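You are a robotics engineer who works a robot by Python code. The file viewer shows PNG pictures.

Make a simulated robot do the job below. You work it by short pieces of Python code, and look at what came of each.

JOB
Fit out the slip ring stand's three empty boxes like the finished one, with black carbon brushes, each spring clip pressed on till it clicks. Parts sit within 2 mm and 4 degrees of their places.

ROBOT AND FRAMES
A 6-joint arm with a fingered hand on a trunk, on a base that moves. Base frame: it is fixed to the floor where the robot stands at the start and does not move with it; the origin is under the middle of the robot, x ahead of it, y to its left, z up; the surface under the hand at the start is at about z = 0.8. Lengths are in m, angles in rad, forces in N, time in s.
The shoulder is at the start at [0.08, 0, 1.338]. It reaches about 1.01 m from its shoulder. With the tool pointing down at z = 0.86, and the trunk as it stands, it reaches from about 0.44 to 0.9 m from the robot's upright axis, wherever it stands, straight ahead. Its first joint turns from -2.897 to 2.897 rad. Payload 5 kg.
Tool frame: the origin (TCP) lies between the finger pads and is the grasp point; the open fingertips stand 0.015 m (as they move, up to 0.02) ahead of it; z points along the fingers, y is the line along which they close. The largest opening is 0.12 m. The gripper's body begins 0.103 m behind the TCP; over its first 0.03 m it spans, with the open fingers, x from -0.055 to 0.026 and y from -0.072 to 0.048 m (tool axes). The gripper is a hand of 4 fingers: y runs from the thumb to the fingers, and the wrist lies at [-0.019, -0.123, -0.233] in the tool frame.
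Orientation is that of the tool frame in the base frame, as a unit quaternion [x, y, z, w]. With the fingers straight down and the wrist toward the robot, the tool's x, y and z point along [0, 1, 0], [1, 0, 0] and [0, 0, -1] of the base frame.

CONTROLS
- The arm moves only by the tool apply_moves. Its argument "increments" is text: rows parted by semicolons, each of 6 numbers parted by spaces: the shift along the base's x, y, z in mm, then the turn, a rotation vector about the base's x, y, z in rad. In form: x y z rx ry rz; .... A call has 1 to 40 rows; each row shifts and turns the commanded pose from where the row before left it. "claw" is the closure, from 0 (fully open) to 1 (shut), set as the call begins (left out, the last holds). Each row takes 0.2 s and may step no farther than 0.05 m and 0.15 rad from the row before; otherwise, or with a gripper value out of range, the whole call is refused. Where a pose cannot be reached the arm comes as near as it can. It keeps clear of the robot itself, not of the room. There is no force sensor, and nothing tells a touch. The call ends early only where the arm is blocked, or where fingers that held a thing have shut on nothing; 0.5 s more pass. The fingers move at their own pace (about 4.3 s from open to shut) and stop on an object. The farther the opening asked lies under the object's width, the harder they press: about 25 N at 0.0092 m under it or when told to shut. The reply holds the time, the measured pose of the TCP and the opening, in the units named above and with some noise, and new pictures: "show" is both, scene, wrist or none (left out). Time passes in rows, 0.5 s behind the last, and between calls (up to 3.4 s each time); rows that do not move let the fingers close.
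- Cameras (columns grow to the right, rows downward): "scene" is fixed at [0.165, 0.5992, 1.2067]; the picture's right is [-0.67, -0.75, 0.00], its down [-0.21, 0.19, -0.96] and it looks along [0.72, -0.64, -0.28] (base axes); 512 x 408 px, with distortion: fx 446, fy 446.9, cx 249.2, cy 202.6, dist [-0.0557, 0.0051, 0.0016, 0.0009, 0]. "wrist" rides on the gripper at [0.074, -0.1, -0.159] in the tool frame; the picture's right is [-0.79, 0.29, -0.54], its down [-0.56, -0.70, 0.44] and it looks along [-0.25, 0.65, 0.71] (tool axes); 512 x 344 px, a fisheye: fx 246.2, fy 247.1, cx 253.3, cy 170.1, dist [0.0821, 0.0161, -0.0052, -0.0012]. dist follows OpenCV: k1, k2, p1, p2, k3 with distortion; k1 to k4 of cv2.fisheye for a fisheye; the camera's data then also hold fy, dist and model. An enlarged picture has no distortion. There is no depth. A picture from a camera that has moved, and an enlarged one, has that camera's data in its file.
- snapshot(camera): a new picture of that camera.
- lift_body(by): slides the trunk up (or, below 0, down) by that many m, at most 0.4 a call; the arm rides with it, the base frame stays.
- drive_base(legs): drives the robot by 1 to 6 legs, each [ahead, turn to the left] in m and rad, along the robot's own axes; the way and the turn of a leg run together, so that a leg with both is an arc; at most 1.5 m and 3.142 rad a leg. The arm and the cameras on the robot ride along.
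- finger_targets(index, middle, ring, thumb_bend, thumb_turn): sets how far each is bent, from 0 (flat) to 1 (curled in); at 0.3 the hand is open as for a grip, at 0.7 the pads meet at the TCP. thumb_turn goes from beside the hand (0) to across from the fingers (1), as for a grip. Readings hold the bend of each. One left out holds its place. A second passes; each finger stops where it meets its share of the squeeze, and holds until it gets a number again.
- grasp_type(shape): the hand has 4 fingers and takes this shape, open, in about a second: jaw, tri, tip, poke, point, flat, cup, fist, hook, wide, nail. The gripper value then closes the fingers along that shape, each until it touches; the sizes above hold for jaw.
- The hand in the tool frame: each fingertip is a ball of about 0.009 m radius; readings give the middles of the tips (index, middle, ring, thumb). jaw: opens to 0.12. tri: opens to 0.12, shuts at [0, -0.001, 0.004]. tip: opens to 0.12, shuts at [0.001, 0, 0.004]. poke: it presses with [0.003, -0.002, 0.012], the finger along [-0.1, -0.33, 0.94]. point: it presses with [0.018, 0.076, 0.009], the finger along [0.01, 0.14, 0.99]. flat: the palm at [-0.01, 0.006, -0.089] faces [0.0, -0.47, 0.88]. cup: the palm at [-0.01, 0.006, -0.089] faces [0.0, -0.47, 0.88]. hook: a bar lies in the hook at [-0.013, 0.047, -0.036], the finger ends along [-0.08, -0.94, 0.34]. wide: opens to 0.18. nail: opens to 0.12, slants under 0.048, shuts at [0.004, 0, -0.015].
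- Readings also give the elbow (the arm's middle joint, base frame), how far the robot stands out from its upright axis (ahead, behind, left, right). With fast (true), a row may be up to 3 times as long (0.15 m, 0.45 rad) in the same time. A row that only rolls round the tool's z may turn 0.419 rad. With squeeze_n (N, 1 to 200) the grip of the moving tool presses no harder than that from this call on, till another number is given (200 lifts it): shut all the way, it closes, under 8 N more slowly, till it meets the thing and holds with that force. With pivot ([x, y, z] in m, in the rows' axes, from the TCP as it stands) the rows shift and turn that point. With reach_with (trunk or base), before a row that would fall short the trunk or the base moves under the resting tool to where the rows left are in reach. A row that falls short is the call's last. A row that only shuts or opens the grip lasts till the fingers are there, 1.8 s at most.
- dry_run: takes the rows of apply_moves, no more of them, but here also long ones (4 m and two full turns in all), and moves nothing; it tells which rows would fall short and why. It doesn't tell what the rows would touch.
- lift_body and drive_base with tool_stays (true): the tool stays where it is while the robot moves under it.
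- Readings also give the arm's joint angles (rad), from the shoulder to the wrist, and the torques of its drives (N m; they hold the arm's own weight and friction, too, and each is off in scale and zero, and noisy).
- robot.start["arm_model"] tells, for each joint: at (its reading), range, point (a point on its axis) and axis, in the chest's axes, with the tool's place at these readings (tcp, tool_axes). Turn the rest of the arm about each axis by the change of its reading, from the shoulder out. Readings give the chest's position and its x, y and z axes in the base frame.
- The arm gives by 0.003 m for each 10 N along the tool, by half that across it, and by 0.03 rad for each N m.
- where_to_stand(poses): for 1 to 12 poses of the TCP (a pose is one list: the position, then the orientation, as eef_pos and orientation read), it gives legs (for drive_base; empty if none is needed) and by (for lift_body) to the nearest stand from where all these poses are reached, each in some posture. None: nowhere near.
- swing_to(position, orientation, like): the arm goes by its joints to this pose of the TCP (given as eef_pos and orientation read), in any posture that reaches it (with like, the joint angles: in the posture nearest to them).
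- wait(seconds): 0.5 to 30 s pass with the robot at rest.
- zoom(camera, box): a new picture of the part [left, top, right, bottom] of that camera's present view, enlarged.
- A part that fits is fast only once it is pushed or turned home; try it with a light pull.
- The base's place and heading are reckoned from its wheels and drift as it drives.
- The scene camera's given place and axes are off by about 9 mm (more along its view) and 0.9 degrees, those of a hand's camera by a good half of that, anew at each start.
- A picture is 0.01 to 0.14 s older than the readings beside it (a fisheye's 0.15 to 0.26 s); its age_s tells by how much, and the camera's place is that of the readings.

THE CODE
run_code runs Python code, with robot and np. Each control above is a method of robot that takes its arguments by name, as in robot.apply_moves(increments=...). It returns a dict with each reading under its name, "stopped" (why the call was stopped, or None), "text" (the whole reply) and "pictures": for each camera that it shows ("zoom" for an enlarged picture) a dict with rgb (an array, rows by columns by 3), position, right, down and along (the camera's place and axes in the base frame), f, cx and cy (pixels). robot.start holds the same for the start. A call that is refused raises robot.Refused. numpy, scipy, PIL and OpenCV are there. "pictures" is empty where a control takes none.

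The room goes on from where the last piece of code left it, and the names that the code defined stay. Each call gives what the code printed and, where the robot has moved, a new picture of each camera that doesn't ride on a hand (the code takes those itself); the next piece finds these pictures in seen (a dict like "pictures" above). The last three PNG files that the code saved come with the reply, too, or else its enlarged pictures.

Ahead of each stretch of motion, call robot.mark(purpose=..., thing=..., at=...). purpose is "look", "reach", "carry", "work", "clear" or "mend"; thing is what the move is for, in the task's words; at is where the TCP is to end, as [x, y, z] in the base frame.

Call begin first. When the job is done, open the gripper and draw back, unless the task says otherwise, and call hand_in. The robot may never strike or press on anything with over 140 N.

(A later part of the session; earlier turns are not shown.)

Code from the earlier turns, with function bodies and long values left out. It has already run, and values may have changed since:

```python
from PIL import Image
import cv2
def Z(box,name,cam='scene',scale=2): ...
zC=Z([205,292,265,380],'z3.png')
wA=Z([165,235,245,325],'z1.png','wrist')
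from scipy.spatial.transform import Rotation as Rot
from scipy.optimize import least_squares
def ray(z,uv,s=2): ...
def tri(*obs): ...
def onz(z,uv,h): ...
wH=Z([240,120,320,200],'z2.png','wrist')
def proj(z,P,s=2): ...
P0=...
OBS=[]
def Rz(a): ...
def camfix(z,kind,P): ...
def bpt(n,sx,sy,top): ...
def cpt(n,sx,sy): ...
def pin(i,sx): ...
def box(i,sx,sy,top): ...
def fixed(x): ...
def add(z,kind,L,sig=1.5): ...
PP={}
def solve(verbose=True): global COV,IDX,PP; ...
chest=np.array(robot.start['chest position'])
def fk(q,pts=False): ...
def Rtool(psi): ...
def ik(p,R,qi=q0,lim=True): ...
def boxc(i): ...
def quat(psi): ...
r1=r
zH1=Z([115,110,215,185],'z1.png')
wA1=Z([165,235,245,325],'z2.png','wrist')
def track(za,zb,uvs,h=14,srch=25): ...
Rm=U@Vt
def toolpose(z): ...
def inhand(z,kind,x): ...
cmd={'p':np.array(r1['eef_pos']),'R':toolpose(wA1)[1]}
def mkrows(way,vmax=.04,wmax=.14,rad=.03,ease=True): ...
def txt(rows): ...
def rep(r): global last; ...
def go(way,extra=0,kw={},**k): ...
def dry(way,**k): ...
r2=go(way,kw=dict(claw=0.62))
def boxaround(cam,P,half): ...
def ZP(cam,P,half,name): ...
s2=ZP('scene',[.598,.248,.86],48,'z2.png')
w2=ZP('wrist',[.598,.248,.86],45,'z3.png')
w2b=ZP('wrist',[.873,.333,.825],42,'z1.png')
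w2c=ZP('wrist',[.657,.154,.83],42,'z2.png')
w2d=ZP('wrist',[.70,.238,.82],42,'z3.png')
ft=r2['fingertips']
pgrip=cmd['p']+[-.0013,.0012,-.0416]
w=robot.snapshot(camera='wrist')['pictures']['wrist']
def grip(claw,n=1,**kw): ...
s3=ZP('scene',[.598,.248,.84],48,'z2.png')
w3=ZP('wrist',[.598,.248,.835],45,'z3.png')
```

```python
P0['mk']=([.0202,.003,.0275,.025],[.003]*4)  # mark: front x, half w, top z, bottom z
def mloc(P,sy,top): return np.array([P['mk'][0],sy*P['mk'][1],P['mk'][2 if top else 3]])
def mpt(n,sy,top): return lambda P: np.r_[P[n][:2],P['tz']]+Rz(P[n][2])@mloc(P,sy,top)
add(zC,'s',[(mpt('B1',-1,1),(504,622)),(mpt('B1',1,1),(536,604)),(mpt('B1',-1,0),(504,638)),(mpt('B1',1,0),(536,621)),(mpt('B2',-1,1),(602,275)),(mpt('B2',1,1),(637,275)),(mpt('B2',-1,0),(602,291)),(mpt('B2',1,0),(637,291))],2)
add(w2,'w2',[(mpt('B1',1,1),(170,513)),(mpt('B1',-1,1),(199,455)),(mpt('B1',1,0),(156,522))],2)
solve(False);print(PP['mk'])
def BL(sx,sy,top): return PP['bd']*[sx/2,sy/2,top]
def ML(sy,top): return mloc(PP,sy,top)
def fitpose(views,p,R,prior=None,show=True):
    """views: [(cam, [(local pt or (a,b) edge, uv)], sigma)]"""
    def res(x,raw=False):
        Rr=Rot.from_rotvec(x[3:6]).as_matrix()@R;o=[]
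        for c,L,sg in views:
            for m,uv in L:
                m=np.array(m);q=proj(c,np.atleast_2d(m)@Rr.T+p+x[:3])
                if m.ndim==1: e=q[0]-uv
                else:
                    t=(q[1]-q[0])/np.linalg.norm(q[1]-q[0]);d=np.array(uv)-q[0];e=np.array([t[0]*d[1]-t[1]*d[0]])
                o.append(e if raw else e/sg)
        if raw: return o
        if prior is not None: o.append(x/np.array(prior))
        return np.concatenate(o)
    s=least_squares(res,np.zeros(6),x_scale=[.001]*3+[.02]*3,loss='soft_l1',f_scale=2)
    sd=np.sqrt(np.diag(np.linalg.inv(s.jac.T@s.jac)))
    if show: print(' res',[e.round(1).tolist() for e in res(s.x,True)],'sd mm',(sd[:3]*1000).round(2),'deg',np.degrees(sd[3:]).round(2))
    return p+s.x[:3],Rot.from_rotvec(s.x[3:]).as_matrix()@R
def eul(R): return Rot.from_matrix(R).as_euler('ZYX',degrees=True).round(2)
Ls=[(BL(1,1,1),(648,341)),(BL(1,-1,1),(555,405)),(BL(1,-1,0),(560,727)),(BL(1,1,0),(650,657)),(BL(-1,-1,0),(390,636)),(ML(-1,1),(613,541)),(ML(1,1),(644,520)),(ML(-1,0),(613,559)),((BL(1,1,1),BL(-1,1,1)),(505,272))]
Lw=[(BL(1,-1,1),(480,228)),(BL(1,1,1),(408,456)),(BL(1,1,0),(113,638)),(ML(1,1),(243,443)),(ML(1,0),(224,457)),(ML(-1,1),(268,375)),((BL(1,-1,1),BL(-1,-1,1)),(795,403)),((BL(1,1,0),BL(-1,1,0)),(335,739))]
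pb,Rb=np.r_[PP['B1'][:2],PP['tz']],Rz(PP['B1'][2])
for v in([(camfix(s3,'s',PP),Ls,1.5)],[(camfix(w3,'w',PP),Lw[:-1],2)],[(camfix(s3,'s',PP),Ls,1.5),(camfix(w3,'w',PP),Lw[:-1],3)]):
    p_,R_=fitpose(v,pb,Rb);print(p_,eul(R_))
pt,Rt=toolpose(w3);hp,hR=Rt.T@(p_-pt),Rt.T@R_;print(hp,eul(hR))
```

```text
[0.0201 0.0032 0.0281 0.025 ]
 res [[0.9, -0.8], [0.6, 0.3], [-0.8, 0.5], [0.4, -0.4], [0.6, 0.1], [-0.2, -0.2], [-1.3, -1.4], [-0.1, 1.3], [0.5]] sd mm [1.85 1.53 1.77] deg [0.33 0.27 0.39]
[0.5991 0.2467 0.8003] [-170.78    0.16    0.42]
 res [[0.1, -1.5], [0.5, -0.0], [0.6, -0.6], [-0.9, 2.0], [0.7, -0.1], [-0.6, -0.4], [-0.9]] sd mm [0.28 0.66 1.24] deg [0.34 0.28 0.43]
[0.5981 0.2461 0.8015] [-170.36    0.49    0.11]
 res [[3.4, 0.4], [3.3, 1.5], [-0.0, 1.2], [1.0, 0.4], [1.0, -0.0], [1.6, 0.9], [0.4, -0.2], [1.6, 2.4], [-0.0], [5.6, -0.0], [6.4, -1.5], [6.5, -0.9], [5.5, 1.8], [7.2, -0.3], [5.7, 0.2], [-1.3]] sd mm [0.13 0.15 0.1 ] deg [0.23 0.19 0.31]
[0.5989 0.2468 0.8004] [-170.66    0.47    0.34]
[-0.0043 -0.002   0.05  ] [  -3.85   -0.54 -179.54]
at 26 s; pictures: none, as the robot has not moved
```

```python
def toolfor(pobj,Robj,hp,hR):
    Rt=Robj@hR.T;return np.array(pobj)-Rt@hp,Rt
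ph,Rh=toolfor(boxc(0)+[0,0,.011],Rz(PP['S'][2]),hp,hR)
way=[(cmd['p']+[0,0,.07],cmd['R']),(ph+[-.07,.045,.022],Rh),(ph+[0,0,.018],Rh),(ph,Rh)]
dry(way)
robot.mark(purpose='carry',thing='black carbon brush',at=(ph-[0,0,.04]).tolist())
r4=go(way,vmax=.035)
s4=ZP('scene',boxc(0)+[0,0,.02],42,'z2.png')
w4=ZP('wrist',boxc(0)+[0,0,.02],55,'z3.png');print(toolpose(w4)[0],1000*(toolpose(w4)[0]-cmd['p']))
w=robot.snapshot(camera='wrist')['pictures']['wrist']
Image.fromarray(w['rgb']).resize((1024,688),Image.LANCZOS).save('z1.png')
```

```text
13 every row is in reach
fingertips at the last pose, as now bent (base frame): [[0.808, 0.083, 1.03], [0.829, 0.091, 1.031], [0.851, 0.088, 1.035], [0.823, 0.053, 1.032]]
t 29.5 stop None pos [0.8173, 0.0728, 1.0353] err mm [-1.5 -0.2  0.9] rot deg [-0.15  0.18 -0.05] w 0.0118
  tips [[0.0076, 0.0125, 0.006], [-0.0138, 0.0147, 0.0046], [-0.0355, 0.0081, 0.0003], [-0.0001, -0.0201, 0.0044]] bend [0.66, 0.66, 0.7, 0.64, 1.0]
  q [-0.557, 0.695, 0.0, 1.127, 0.663, -1.744, -1.361] tq [1.13, 26.75, 0.66, 7.79, 1.32, 0.02, 0.5] chest [0.1819, -0.1909, 1.5083]
z2.png {'f': 2712.2, 'cx': 415.7, 'cy': 254.4} (410, 512, 3)
z3.png {'f': 1046.3, 'cx': 351.4, 'cy': -46.6} (512, 512, 3)
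[0.8181 0.0719 1.0343] [-0.7367 -1.0999 -0.1132]
at 30 s; pictures: scene, z2.png, z3.png, z1.png
```

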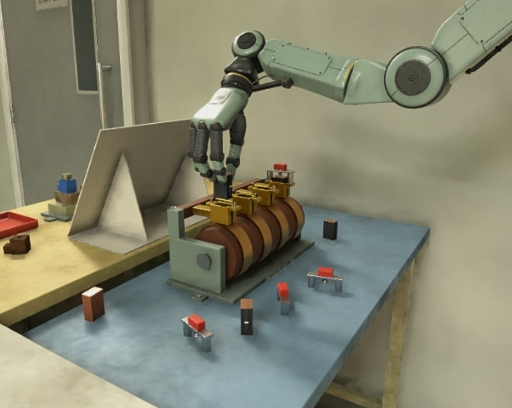

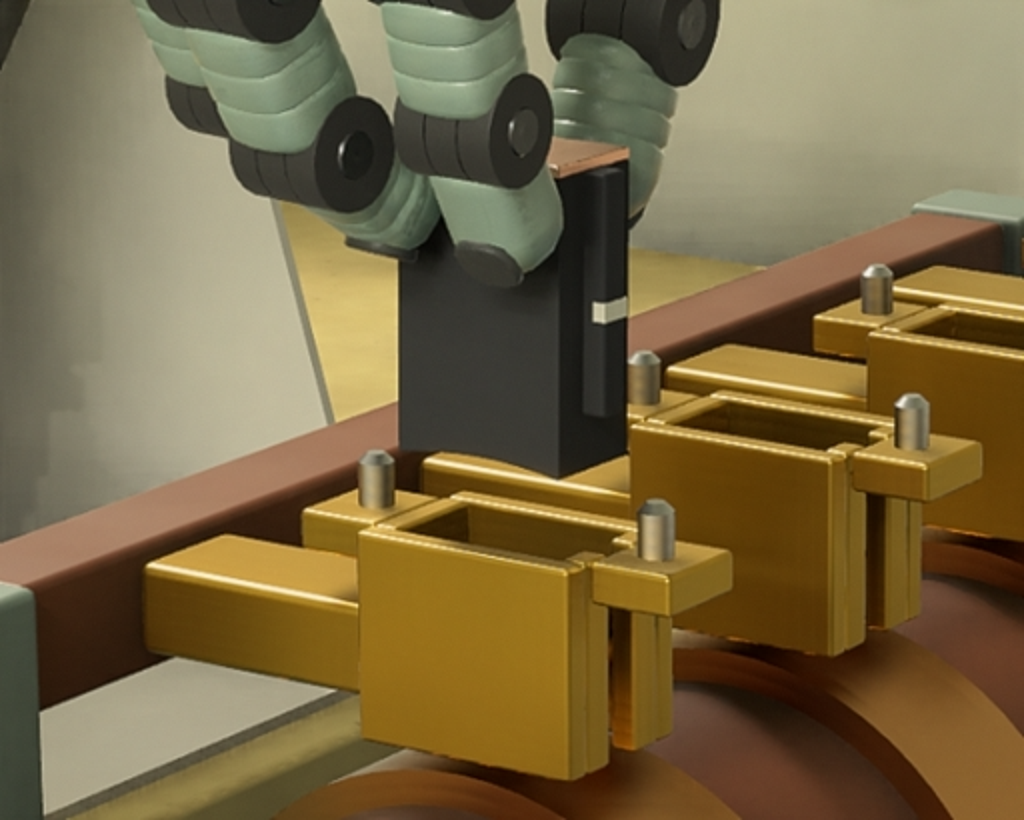

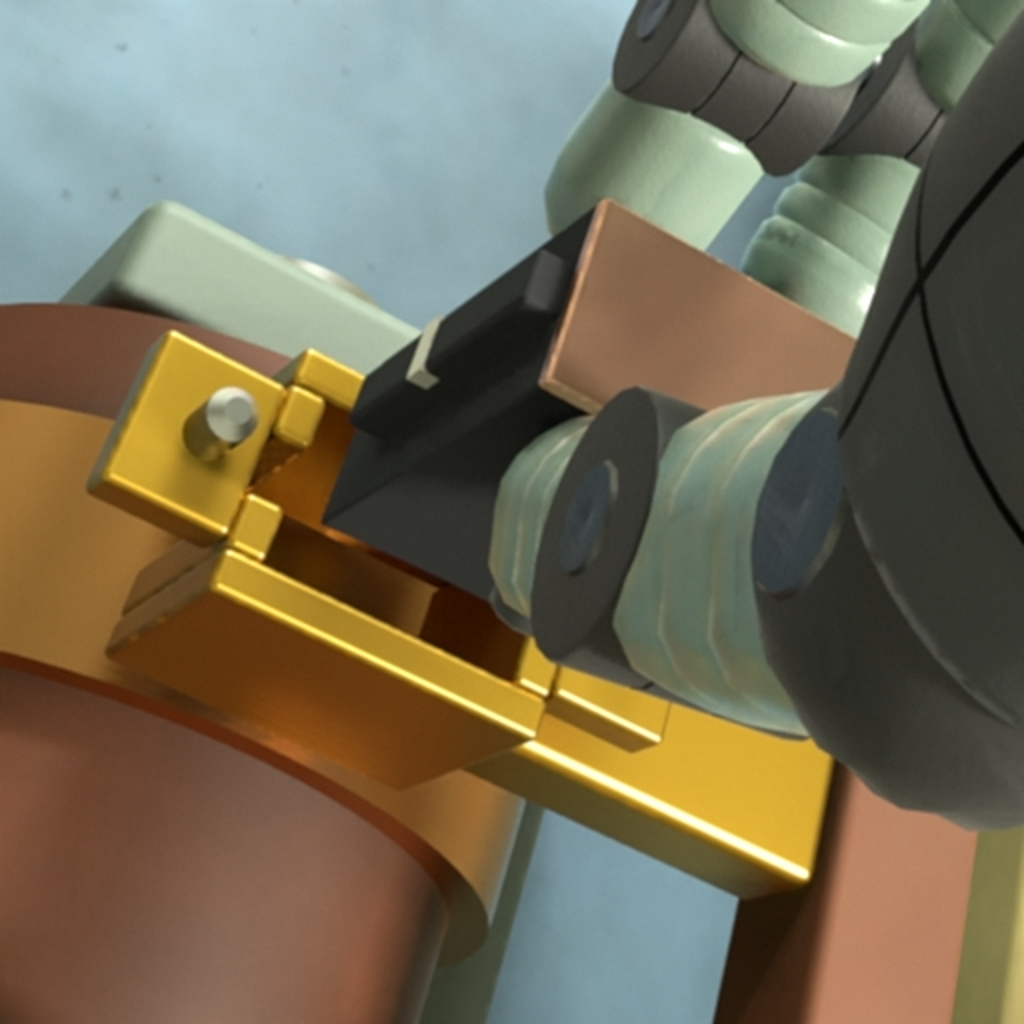

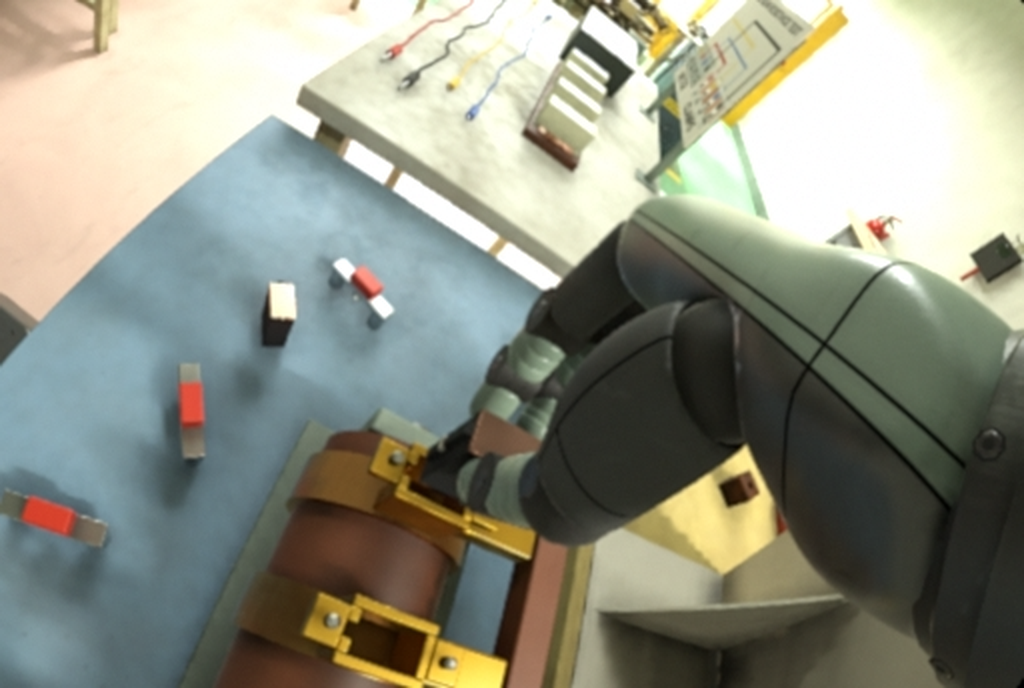

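```python
w4b=ZP('wrist',boxc(1),48,'z1.png')
w4c=Z([120,115,205,190],'z2.png','wrist')
w4d=Z([0,170,115,285],'z3.png','wrist')
```

```text
z1.png {'f': 981.8, 'cx': 518.0, 'cy': -317.9} (512, 512, 3)
z2.png {'f': 1300.1, 'cx': 769.7, 'cy': 357.5} (512, 512, 3)
z3.png {'f': 566.3, 'cx': 857.1, 'cy': 62.2} (512, 512, 3)
at 30 s; pictures: z1.png, z2.png, z3.png
```

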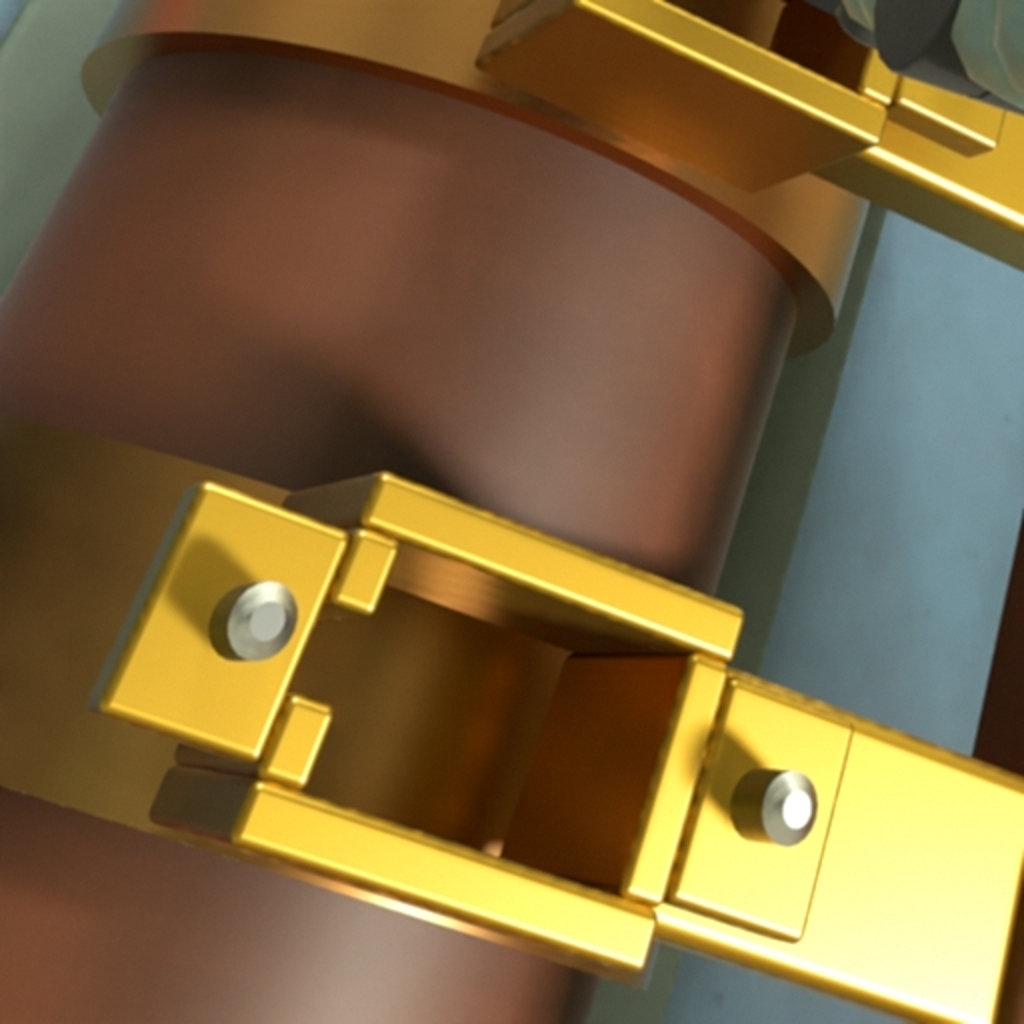

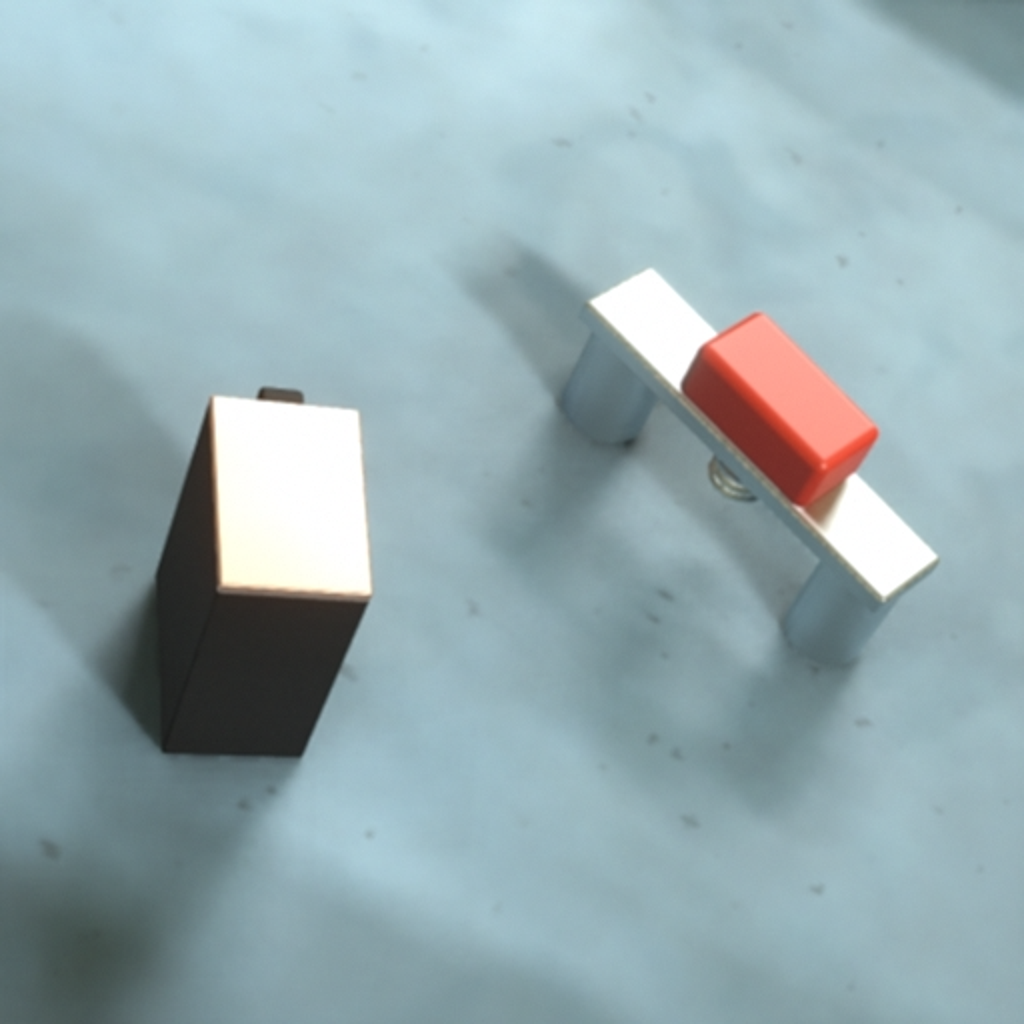

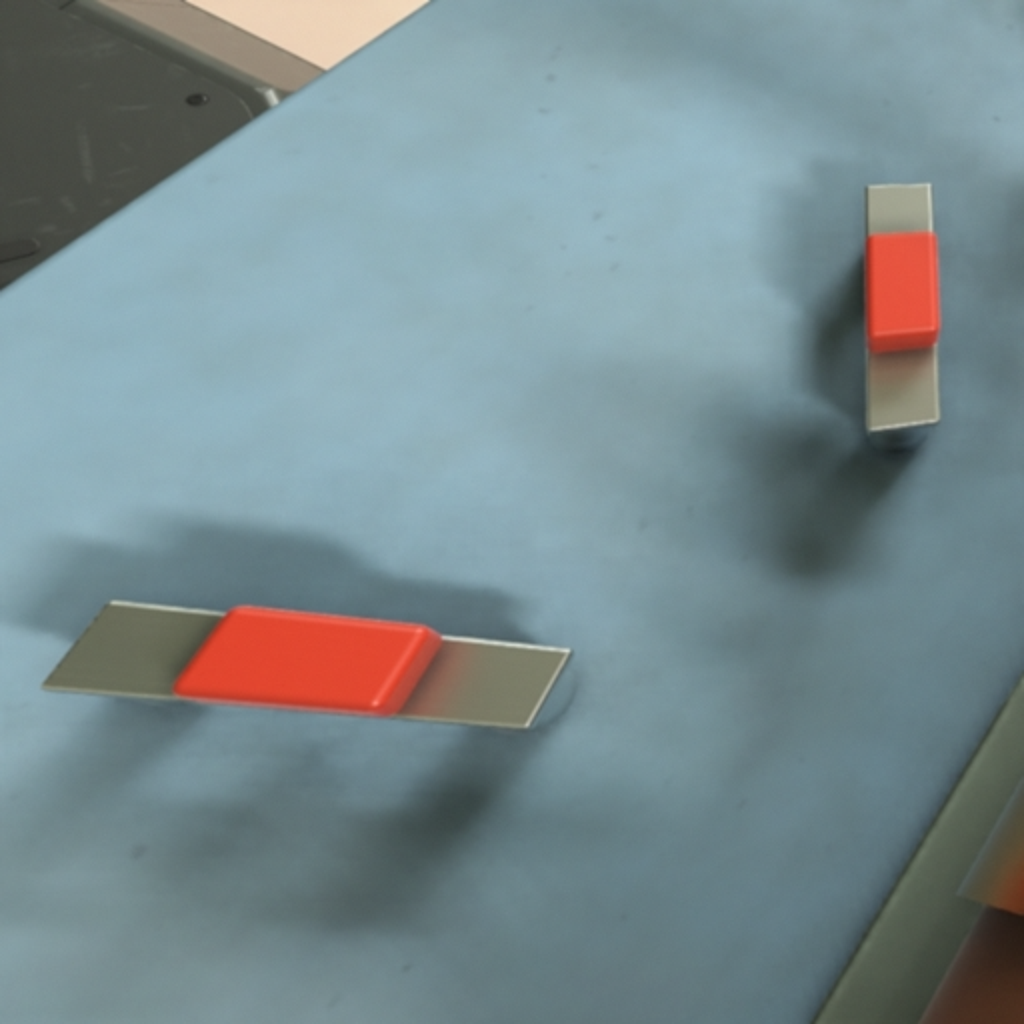

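```python
P0['v_w4']=([0]*6,[.0008]*3+[.002]*3)
for k in('v_w1','v_w2'): P0[k]=([0]*6,[.001]*3+[.002]*3)
add(w4,'w4',[(pin(0,1),(236,410))],1.5)
add(w4b,'w4',[(pin(1,1),(267,621)),(pin(1,-1),(797,810))],1.5)
add(w4,'w4',[(box(0,1,-1,1),(307,347)),(box(0,1,1,1),(214,584)),(box(0,-1,1,1),(536,738)),(box(0,1,1,0),(105,656)),(box(0,-1,1,0),(402,790))],3)
add(w4b,'w4',[(box(1,1,-1,1),(383,470)),(box(1,-1,-1,1),(745,609)),(box(1,1,1,1),(237,842)),(box(1,-1,1,1),(643,973))],3)
add(w4c,'w4',[(bpt('B2',1,1,1),(212,396)),(bpt('B2',1,-1,1),(359,410)),(bpt('B2',-1,-1,1),(372,595)),(bpt('B2',-1,1,1),(219,587)),(bpt('B2',-1,1,0),(163,752)),(bpt('B2',-1,-1,0),(301,756)),
 (cpt('C1',-1,1),(651,267)),(cpt('C1',-1,-1),(587,302)),(cpt('C1',1,1),(939,559)),(cpt('C1',1,-1),(884,600))],2)
add(w4d,'w4',[(cpt('C2',-1,-1),(866,185)),(cpt('C2',-1,1),(932,183)),(cpt('C2',1,1),(940,421)),(cpt('C2',1,-1),(868,431)),(cpt('C3',-1,1),(111,600)),(cpt('C3',-1,-1),(41,689)),(cpt('C3',1,1),(573,649)),(cpt('C3',1,-1),(529,728))],2)
solve()
def sframe(i): return boxc(i),Rz(PP['S'][2])
c=camfix(w4b,'w4',PP);o,Rs=sframe(1)
for n,uv in [('inner -,-',(692,654)),('inner -,+',(620,892)),('inner +,-',(399,540)),('inner +,+',(303,792)),('slot-',(373,615)),('slot+',(333,706)),('ear',(310,640)),('pin',(228,622)),('pin',(298,615))]: print(n,1000*Rs.T@(onz(c,uv,o[2]+(.0075 if n=='pin' else 0))-o))
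def rel(p,R,i):
    o,Rs=sframe(i);print('  rel mm',(1000*Rs.T@(p-o)).round(2),'ypr',eul(Rs.T@R))
Ls=[(BL(1,1,1),(629,148)),(BL(1,-1,1),(556,168)),(BL(1,-1,0),(558,479)),(BL(1,1,0),(628,453)),(BL(-1,-1,0),(399,449)),(ML(-1,1),(603,305)),(ML(-1,0),(603,323)),(ML(1,1),(627,297)),(ML(1,0),(627,316)),((BL(-1,-1,1),BL(-1,-1,0)),(398,270))]
Lw=[(BL(1,-1,1),(608,199)),(BL(1,1,1),(546,378)),(BL(1,1,0),(321,523)),(ML(1,1),(421,367)),(ML(1,0),(406,378)),(ML(-1,1),(442,314)),((BL(1,-1,1),BL(-1,-1,1)),(855,339)),((BL(1,1,1),BL(-1,1,1)),(600,407))]
pb,Rb=boxc(0)+[0,0,.011],Rs
vs,vw=(camfix(s4,'s',PP),Ls,1.5),(camfix(w4,'w4',PP),Lw,2)
for v in([vs],[vw],[vs,vw]):
    p_,R_=fitpose(v,pb,Rb);rel(p_,R_,0)
```

```text
sc_p [-0.0005 -0.0089 -0.0176] +- [0.0022 0.0008 0.0024]
sc_r [ 0.0052  0.0095 -0.0013] +- [0.0006 0.003  0.001 ]
wr_p [ 0.0019  0.0033 -0.0008] +- [0.0005 0.0006 0.001 ]
wr_r [0.0079 0.0018 0.0036] +- [0.0021 0.0018 0.0025]
tz [0.7991] +- [0.0011]
bd [0.0316 0.0196 0.051 ] +- [0.0001 0.0001 0.0002]
cd [0.071  0.0152 0.0284] +- [0.0003 0.0001 0.0002]
B1 [0.5987 0.2493 3.2313] +- [0.0008 0.0008 0.0042]
B2 [0.6574 0.1561 2.4111] +- [0.0008 0.0007 0.0051]
B3 [ 0.8413 -0.311   0.118 ] +- [0.0019 0.0021 0.0097]
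B4 [ 0.8718  0.334  -1.1543] +- [0.0011 0.0009 0.0051]
C1 [ 0.6854  0.2401 -0.0505] +- [0.0007 0.0007 0.004 ]
C2 [ 0.6726  0.0498 -0.6807] +- [0.0009 0.0009 0.0046]
C3 [ 0.6661 -0.0691  0.5041] +- [0.0012 0.0012 0.005 ]
S [0.8226 0.0706 3.4161] +- [0.0009 0.0009 0.0034]
sd [0.0799 0.0281 0.9811 0.9723 0.0209 0.015  0.0358] +- [0.0003 0.0001 0.0008 0.0008 0.0001 0.0001 0.0002]
v_w0 [ 0.0008 -0.0071 -0.0013  0.      0.0001 -0.0076] +- [0.0009 0.0009 0.0007 0.0009 0.0009 0.0014]
v_w1 [-0.0003 -0.0005 -0.0003 -0.0002  0.0006  0.0023] +- [0.0008 0.0008 0.0007 0.001  0.0013 0.0014]
v_w2 [-0.0004  0.0002 -0.0006  0.0006 -0.0001 -0.0036] +- [0.0007 0.0007 0.0008 0.0015 0.0014 0.0015]
mk [0.0201 0.0032 0.0281 0.025 ] +- [0.0002 0.0001 0.0002 0.0002]
v_w4 [ 0.0005  0.0002  0.0016  0.0011  0.0004 -0.0002] +- [0.0008 0.0007 0.0007 0.0014 0.0015 0.0014]
cost 64.35382687171534 195
[(128, 's', (163, 488), [-9.7, 2.2]), (131, 's', (804, 625), [8.1, -2.1]), (132, 'w1', (288, 520), [-5.8, -6.5]), (134, 'w1', (700, 725), [-13.3, -2.0]), (152, 'w2', (927, 186), [-7.5, 5.9])]
inner -,- [-16.3917  -9.8827   0.    ]
inner -,+ [-16.2861  10.0045   0.    ]
inner +,- [ 16.9888 -10.2144   0.    ]
inner +,+ [16.6825 10.3369  0.    ]
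slot- [16.6556 -3.8566  0.    ]
slot+ [17.0305  3.7152  0.    ]
ear [21.4727 -0.3995  0.    ]
pin [31.0135  0.9133  7.5   ]
pin [25.3221 -1.2808  7.5   ]
 res [[-0.6, -1.3], [1.0, -0.2], [-0.6, 0.5], [-0.3, 0.1], [1.1, 0.1], [0.3, -0.1], [0.3, 0.7], [-0.7, 0.2], [-0.8, -0.0], [0.4]] sd mm [2.85 2.3  1.  ] deg [0.46 0.47 0.62]
  rel mm [ 2.07 -2.81 14.02] ypr [-0.99  0.43 -0.26]
 res [[0.2, -1.7], [0.3, -0.3], [0.2, -1.1], [-0.8, 2.1], [0.9, 0.6], [-0.4, -0.1], [-0.7], [-0.0]] sd mm [0.26 0.81 1.41] deg [0.35 0.32 0.52]
  rel mm [ 0.47 -0.03 14.94] ypr [-1.    0.66 -0.62]
 res [[-2.3, -1.4], [0.2, -0.4], [-0.9, -0.5], [-1.6, -0.8], [0.5, 0.0], [-0.5, -0.7], [-0.5, 0.1], [-1.9, -0.4], [-1.9, -0.7], [-0.5], [-2.6, -0.9], [-0.1, -0.7], [-2.1, -1.5], [-2.5, 2.3], [-0.9, 0.7], [-2.7, 0.3], [-1.9], [0.4]] sd mm [0.15 0.18 0.09] deg [0.21 0.21 0.36]
  rel mm [ 0.37 -0.67 13.36] ypr [-0.55  0.29 -0.3 ]
at 30 s; pictures: none, as the robot has not moved
```

```python
def corr(p_,R_,i,h,dxy=(0,0),g=1.,Rt=None):
    """commanded pose that takes the held part from (p_,R_) to height h over box i"""
    o,Rs=sframe(i);Rt=Rs if Rt is None else Rt
    D=Rot.from_rotvec(g*Rot.from_matrix(Rt@R_.T).as_rotvec()).as_matrix()
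    return o+Rs@np.r_[dxy,h]+D@(cmd['p']-p_),D@cmd['R']
def tp(z): 
    p,R=toolpose(z);print('  cam-tool',p,'err',(1000*(p-cmd['p'])).round(1),np.degrees(Rot.from_matrix(R@cmd['R'].T).as_rotvec()).round(2))
bs0=boxaround('scene',boxc(0)+[0,0,.02],42);bw=boxaround('wrist',boxc(0)+[0,0,.025],55)
r=go([corr(p_,R_,0,.003)],vmax=.006)
s5=Z(bs0,'z2.png');w5=Z(bw,'z3.png','wrist');tp(w5)
w5b=ZP('wrist',boxc(1),48,'z1.png')
```

```text
t 30.4 stop None pos [0.8198, 0.0727, 1.0247] err mm [ 0.3 -0.   0.7] rot deg [ 0.32  0.11 -0.03] w 0.0118
  tips [[0.0076, 0.0125, 0.006], [-0.0138, 0.0147, 0.0046], [-0.0355, 0.0081, 0.0003], [-0.0001, -0.0201, 0.0044]] bend [0.66, 0.66, 0.7, 0.64, 1.0]
  q [-0.557, 0.698, 0.0, 1.089, 0.66, -1.723, -1.389] tq [1.3, 27.1, 0.41, 8.55, 1.4, -0.1, 0.49] chest [0.1824, -0.1909, 1.5083]
z2.png {'f': 2712.2, 'cx': 415.7, 'cy': 254.4} (410, 512, 3)
z3.png {'f': 1047.3, 'cx': 346.9, 'cy': -46.6} (512, 512, 3)
  cam-tool [0.8205 0.073  1.0254] err [1.  0.3 1.3] [ 0.34 -0.08 -0.14]
z1.png {'f': 978.1, 'cx': 526.6, 'cy': -316.8} (512, 512, 3)
at 30 s; pictures: scene, z2.png, z3.png, z1.png
```

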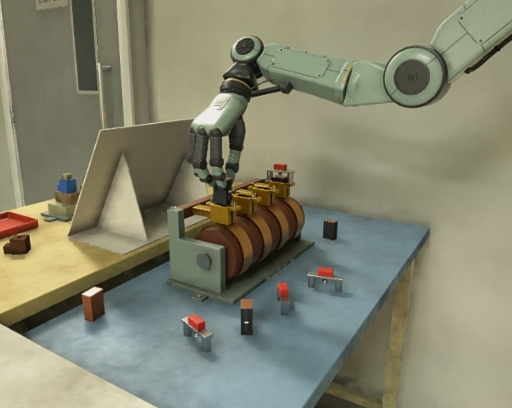

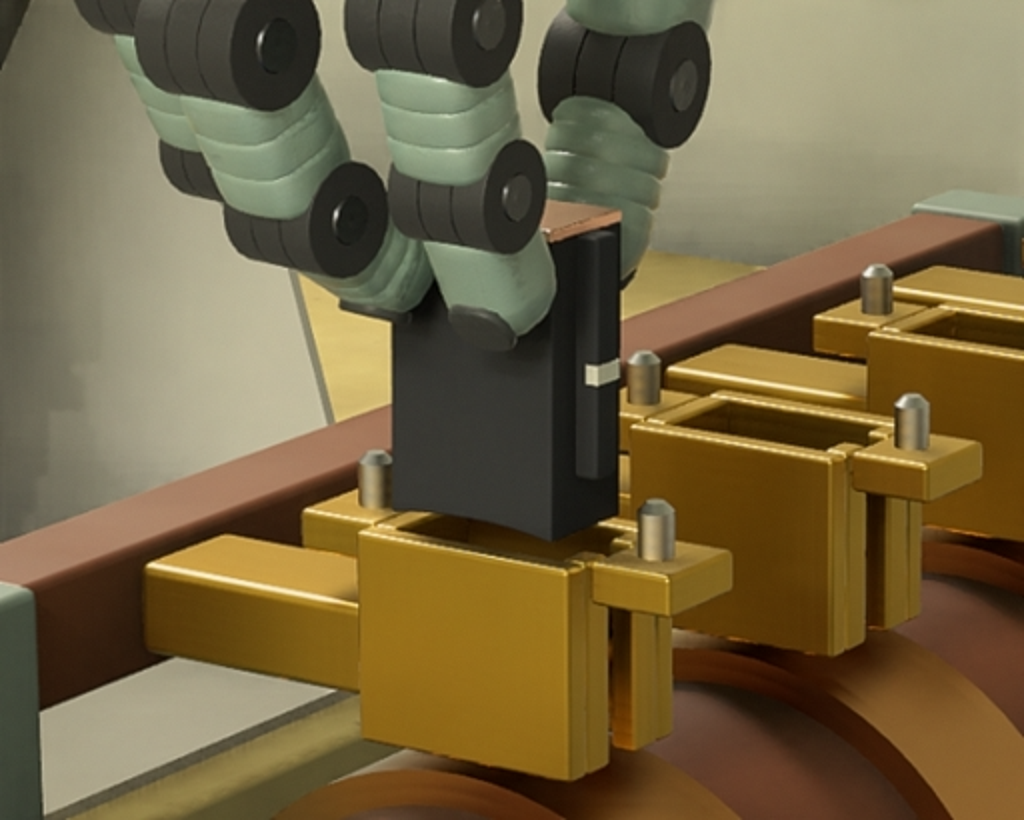

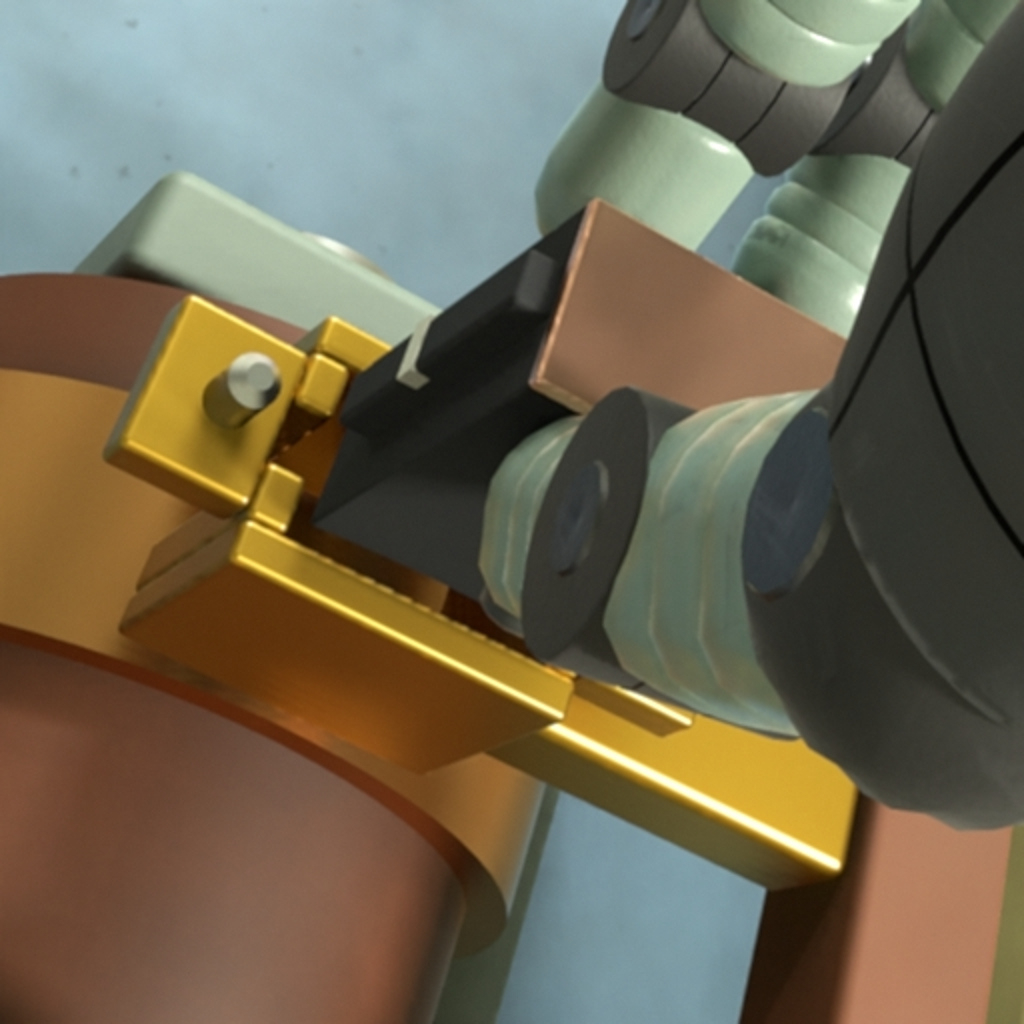

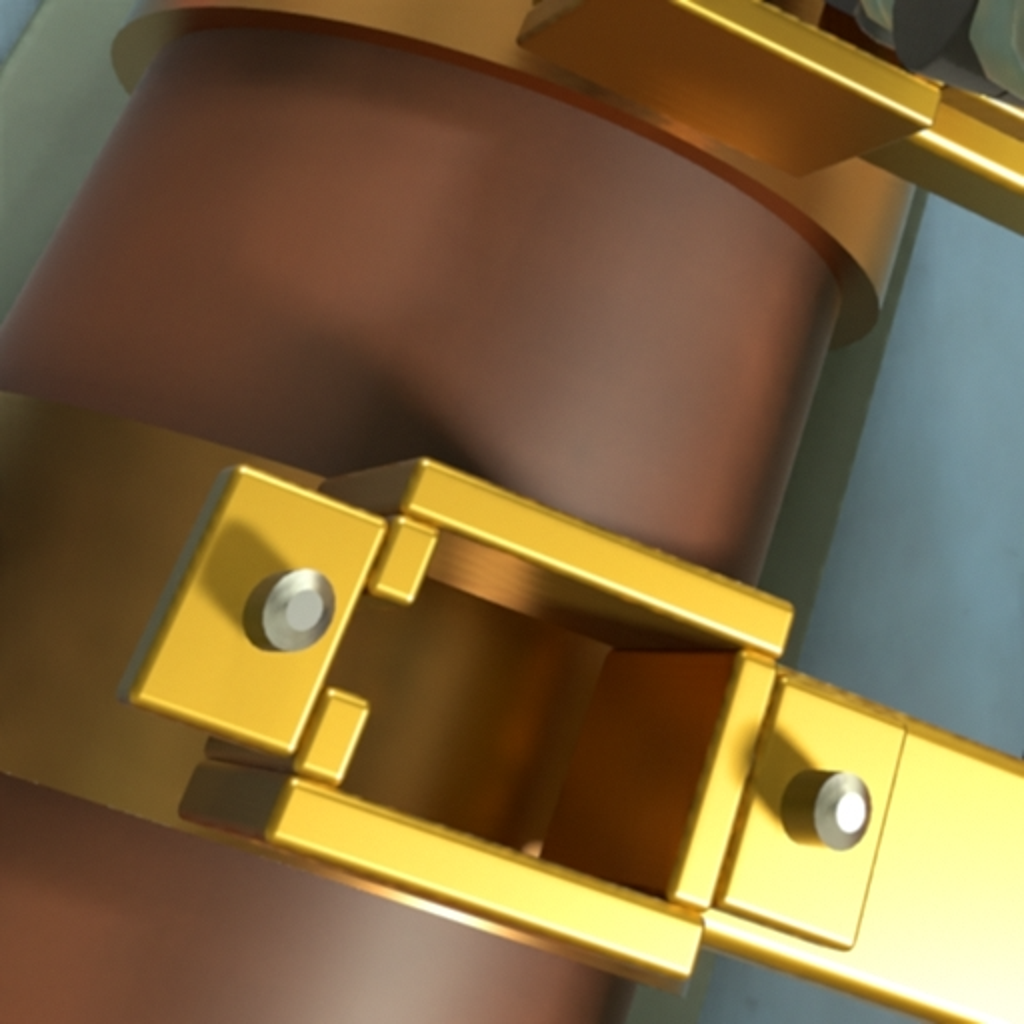

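```python
def locate(items):
    """wrist pose correction from stand points; items: [(zoom,[(fn,uv,sigma)])]"""
    def res(e,raw=False):
        P=dict(PP,v_t=e);o=[]
        for z,L in items:
            c=camfix(z,'t',P)
            for fn,uv,sg in L: o.append((proj(c,fn(PP))[0]-uv)/(1 if raw else sg))
        return np.array(o) if raw else np.r_[np.concatenate(o),e/np.array([.0015]*3+[.002]*3)]
    s=least_squares(res,np.zeros(6),x_scale=.001,loss='soft_l1',f_scale=2);PP['v_t']=s.x
    print(' view',(s.x*1000).round(1),res(s.x,True).round(1).tolist())
locate([(w5,[(pin(0,1),(259,375),1.5),(box(0,1,-1,1),(331,315),3),(box(0,1,1,1),(235,559),3),(box(0,-1,1,1),(565,720),3),(box(0,1,1,0),(119,631),3),(box(0,-1,1,0),(423,773),3)]),
 (w5b,[(pin(1,1),(305,609),1.5),(pin(1,-1),(851,812),1.5),(box(1,1,-1,1),(422,455),3),(box(1,-1,-1,1),(795,604),3),(box(1,1,1,1),(271,838),3),(box(1,-1,1,1),(690,979),3)])])
def relocal(L,za,zb): return [(m,((np.array(uv)/2-[za['cx'],za['cy']])/za['f']*zb['f']+[zb['cx'],zb['cy']])*2) for m,uv in L]
Ls=[(BL(1,1,1),(621,211)),(BL(1,-1,1),(549,231)),(BL(1,-1,0),(552,541)),(BL(1,1,0),(620,515)),(BL(-1,-1,0),(392,509)),(ML(-1,1),(596,367)),(ML(-1,0),(596,385)),(ML(1,1),(620,359)),(ML(1,0),(620,378)),((BL(-1,-1,1),BL(-1,-1,0)),(391,330))]
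Lw5=relocal(Lw,w4,w5);print([l[1].round() for l in Lw5])
p_,R_=fitpose([(camfix(s5,'s',PP),Ls,1.5),(camfix(w5,'t',PP),Lw5,2)],pb,Rb);rel(p_,R_,0)
```

```text
view [-1.1 -0.5 -0.  -0.4  0.3  0.2] [[0.6, 1.0], [2.3, -1.8], [-1.7, -2.0], [0.2, -0.2], [-1.7, 0.3], [-1.5, 1.7], [-1.1, 0.0], [0.2, -1.2], [2.9, 1.8], [2.1, 1.5], [-2.5, 0.1], [1.4, -0.6]]
[array([599., 199.]), array([537., 378.]), array([312., 524.]), array([412., 367.]), array([397., 378.]), array([433., 314.]), array([846., 339.]), array([591., 407.])]
 res [[0.8, -0.6], [3.1, 1.1], [-0.8, -0.2], [-0.1, -1.1], [1.6, 0.8], [1.3, 0.7], [1.2, 1.4], [-0.3, 0.9], [-0.5, 0.5], [1.7], [0.6, -0.5], [2.1, -0.3], [1.7, -2.6], [0.8, 1.9], [2.5, 0.3], [0.8, 0.0], [-1.1], [1.0]] sd mm [0.16 0.19 0.09] deg [0.23 0.22 0.36]
  rel mm [-0.85 -0.92  2.81] ypr [-0.28  0.51 -0.58]
at 30 s; pictures: none, as the robot has not moved
```

```python
def track2(za,zb,uvs,guess=None,h=16,srch=22):
    def prep(z): return cv2.resize(z['rgb'],None,fx=2,fy=2,interpolation=cv2.INTER_CUBIC)
    pad=h+srch+60;a=cv2.copyMakeBorder(prep(za),pad,pad,pad,pad,cv2.BORDER_REPLICATE);b=cv2.copyMakeBorder(prep(zb),pad,pad,pad,pad,cv2.BORDER_REPLICATE);o=[]
    for k,uv in enumerate(uvs):
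        g=uv if guess is None else guess[k]
        U,V=int(round(uv[0]))+pad,int(round(uv[1]))+pad;G,H=int(round(g[0]))+pad,int(round(g[1]))+pad;n=h+srch
        m=cv2.matchTemplate(b[H-n:H+n+1,G-n:G+n+1],a[V-h:V+h+1,U-h:U+h+1],cv2.TM_CCOEFF_NORMED)
        j,i=np.unravel_index(m.argmax(),m.shape);di=dj=0
        if 0<i<2*srch and 0<j<2*srch:
            di=.5*(m[j,i-1]-m[j,i+1])/(m[j,i-1]-2*m[j,i]+m[j,i+1]);dj=.5*(m[j-1,i]-m[j+1,i])/(m[j-1,i]-2*m[j,i]+m[j+1,i])
        o.append((np.array([uv[0]+G-U+i+di-srch,uv[1]+H-V+j+dj-srch]),float(m.max())))
    return o
items5=[(w5,[(pin(0,1),(259,375),1.5),(box(0,1,-1,1),(331,315),3),(box(0,1,1,1),(235,559),3),(box(0,-1,1,1),(565,720),3),(box(0,1,1,0),(119,631),3),(box(0,-1,1,0),(423,773),3)]),
 (w5b,[(pin(1,1),(305,609),1.5),(pin(1,-1),(851,812),1.5),(box(1,1,-1,1),(422,455),3),(box(1,-1,-1,1),(795,604),3),(box(1,1,1,1),(271,838),3),(box(1,-1,1,1),(690,979),3)])]
bwb=boxaround('wrist',boxc(1),48)
def retrack(za,zb,L,shift=(0,0)):
    t=track2(za,zb,[l[1] for l in L],[np.array(l[1])+shift for l in L]);return [(l[0],x[0])+tuple(l[2:]) for l,x in zip(L,t) if x[1]>.8]
r=go([corr(p_,R_,0,.0012,g=.7)],vmax=.006)
s6=Z(bs0,'z2.png');w6=Z(bw,'z3.png','wrist');tp(w6);w6b=robot.zoom(camera='wrist',box=bwb)['pictures']['zoom']
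items6=[(zb,retrack(za,zb,L)) for (za,L),zb in zip(items5,(w6,w6b))];locate(items6)
Ls6=retrack(s5,s6,Ls,(8,10))
p6,R6=fitpose([(camfix(s6,'s',PP),Ls6,1.5),(camfix(w6,'t',PP),relocal(Lw,w4,w6),2)],pb,Rb);rel(p6,R6,0)
```

```text
t 30.9 stop None pos [0.8185, 0.0713, 1.0242] err mm [-0.6 -0.7  1.8] rot deg [ 0.01 -0.21 -0.33] w 0.0124
  tips [[0.0076, 0.0125, 0.006], [-0.0143, 0.0144, 0.0045], [-0.0355, 0.0081, 0.0003], [0.0015, -0.0195, 0.0035]] bend [0.66, 0.66, 0.7, 0.63, 1.0]
  q [-0.56, 0.698, 0.0, 1.091, 0.649, -1.724, -1.386] tq [1.4, 26.81, 0.48, 7.72, 1.36, -0.03, 0.41] chest [0.1823, -0.1908, 1.5083]
z2.png {'f': 2712.2, 'cx': 415.7, 'cy': 254.4} (410, 512, 3)
z3.png {'f': 1047.3, 'cx': 346.9, 'cy': -46.6} (512, 512, 3)
  cam-tool [0.8205 0.0713 1.0229] err [ 1.4 -0.7  0.5] [-0.   -0.32 -0.34]
 view [-0.8  0.7  0.7  1.1  0.4 -0.4] [[1.0, 1.1], [2.9, -2.1], [-1.6, -2.0], [0.8, -0.1], [-0.3, -0.2], [-0.6, 0.3], [-1.5, 0.4], [-0.2, -1.3], [2.8, 1.9], [1.9, 1.8], [-2.4, -0.0], [1.0, -1.4]]
 res [[-3.6, -1.4], [2.4, -1.3], [-1.3, 1.8], [-1.1, -0.9], [-0.2, -0.7], [-0.1, -0.3], [-2.3], [-0.4, -1.2], [-0.3, -1.6], [-1.7, -0.6], [-1.7, 1.9], [-0.0, 0.5], [-1.2, 0.2], [-3.2], [0.5]] sd mm [0.18 0.21 0.13] deg [0.23 0.25 0.44]
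  rel mm [-0.66  0.91  1.89] ypr [-0.85  0.38  0.44]
at 31 s; pictures: scene, z2.png, z3.png
```

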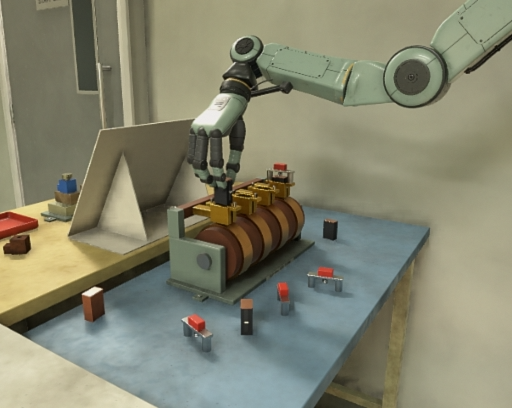

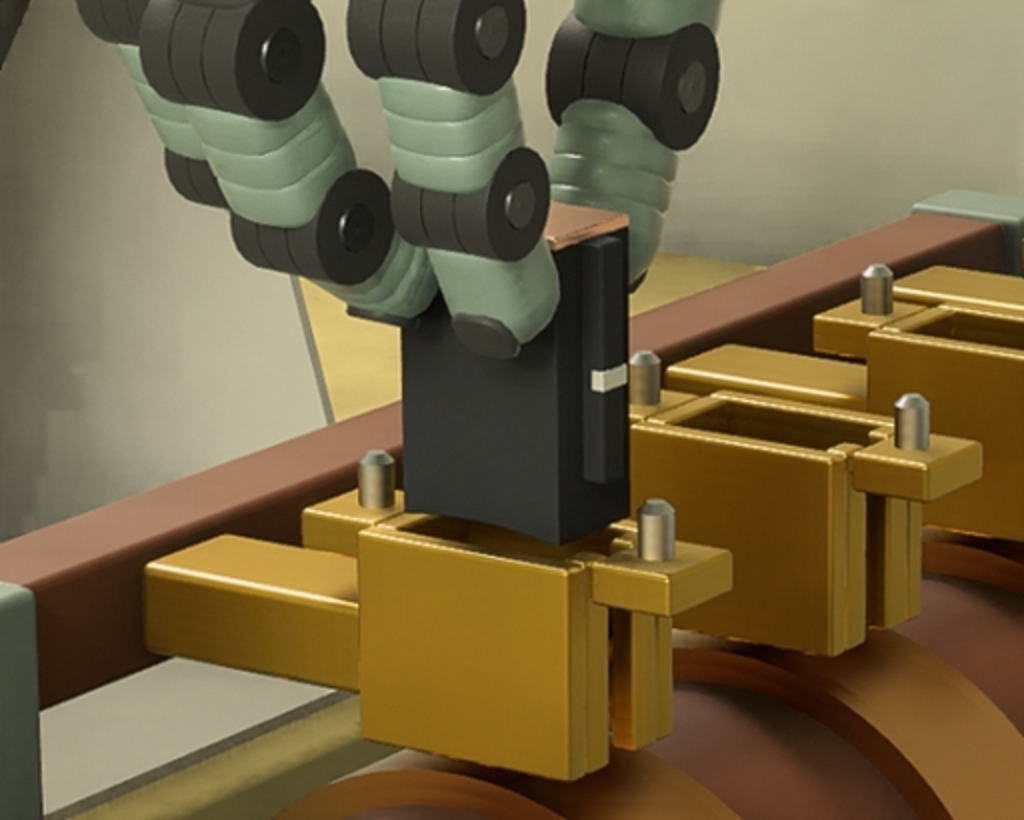

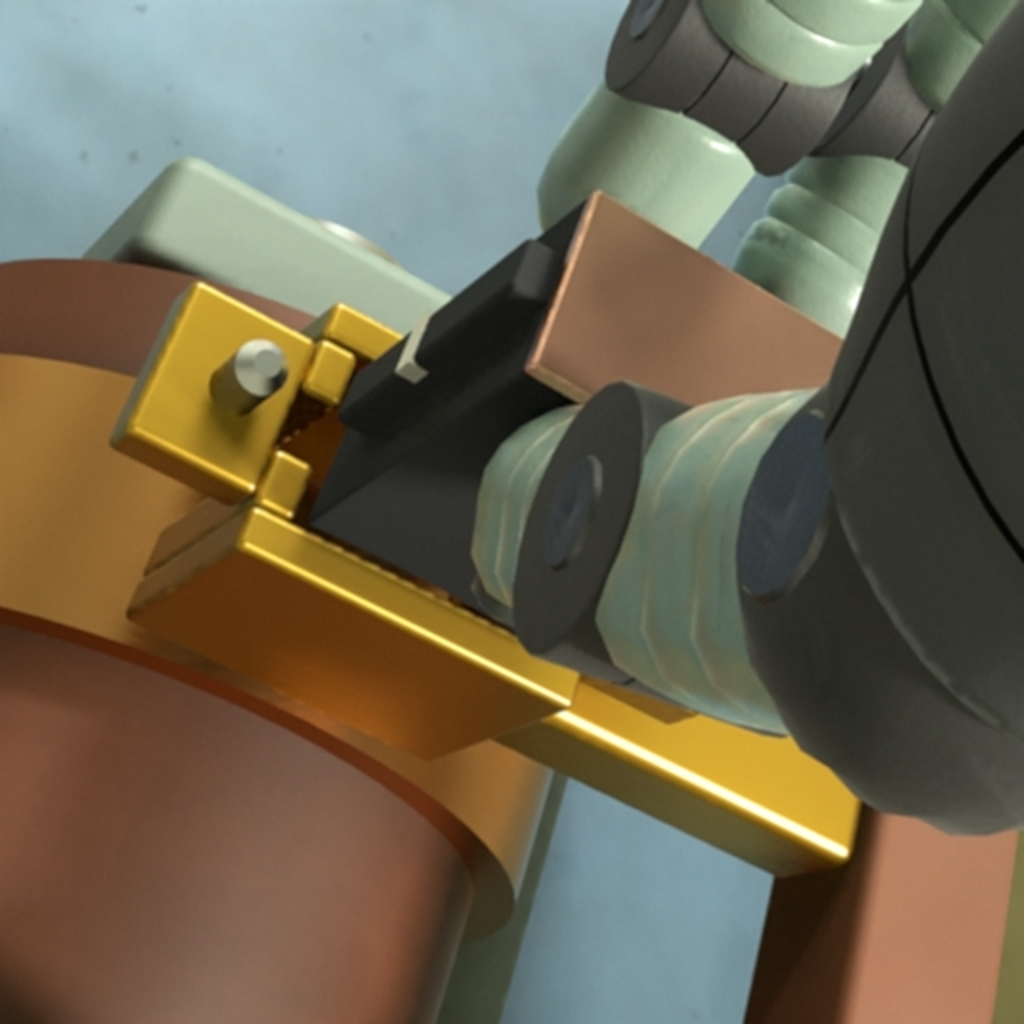

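```python
Lw6=[(BL(1,-1,1),(598,191)),(BL(1,1,1),(531,365)),(BL(1,1,0),(308,526)),(ML(1,1),(410,360)),(ML(1,0),(394,372)),(ML(-1,1),(430,312)),((BL(1,-1,1),BL(-1,-1,1)),(840,338)),((BL(1,1,1),BL(-1,1,1)),(587,397))]
print([x[0].round() for x in track2(w5,w6,[l[1] for l in Lw5[:6]])])
Ls6=[(BL(1,1,1),(628,214)),(BL(1,-1,1),(554,240)),(BL(1,-1,0),(560,546)),(BL(1,1,0),(630,519)),(BL(-1,-1,0),(405,511)),(ML(-1,1),(603,373)),(ML(-1,0),(603,391)),(ML(1,1),(626,365)),(ML(1,0),(626,384)),((BL(-1,-1,1),BL(-1,-1,0)),(401,335))]
vs,vw=(camfix(s6,'s',PP),Ls6,1.5),(camfix(w6,'t',PP),Lw6,2)
for v in([vs],[vw],[vs,vw]):
    p6,R6=fitpose(v,pb,Rb);rel(p6,R6,0)
s=ZP('scene',boxc(0),22,'z1.png');w=ZP('wrist',boxc(0)+Rs@[.01,0,0],24,'z2.png')
```

```text
[array([600., 192.]), array([533., 365.]), array([319., 514.]), array([411., 361.]), array([396., 372.]), array([441., 301.])]
 res [[0.2, 0.6], [0.7, -0.7], [-1.7, 0.1], [0.5, -2.6], [-0.1, 1.6], [-0.4, 0.5], [-0.2, 1.1], [0.2, -0.3], [0.4, -0.8], [0.2]] sd mm [2.88 2.32 1.07] deg [0.49 0.52 0.62]
  rel mm [ 0.87 -0.28  2.46] ypr [-2.39  0.74  1.12]
 res [[-0.0, -0.9], [0.2, -0.8], [-0.1, -1.5], [-2.0, 3.7], [0.9, 2.1], [1.1, -1.8], [-0.5], [0.1]] sd mm [0.26 0.78 1.39] deg [0.36 0.32 0.53]
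  rel mm [-0.44  2.24  3.34] ypr [-2.8   1.36  1.41]
 res [[-0.8, 0.5], [0.1, 0.1], [-1.8, -0.6], [-0.1, -4.1], [-0.1, 0.4], [-0.9, 0.4], [-0.7, 0.9], [-0.4, -0.6], [-0.2, -1.3], [-0.1], [-1.9, -0.2], [0.7, -0.4], [-1.5, -2.8], [-2.9, 3.7], [-0.2, 2.0], [-0.5, -1.8], [-0.8], [0.3]] sd mm [0.16 0.18 0.09] deg [0.22 0.22 0.34]
  rel mm [-0.49  1.56  2.04] ypr [-2.24  0.96  1.53]
z1.png {'f': 5183.5, 'cx': 560.3, 'cy': 182.5} (410, 512, 3)
z2.png {'f': 1910.0, 'cx': 549.0, 'cy': -247.4} (512, 512, 3)
at 31 s; pictures: z1.png, z2.png
```

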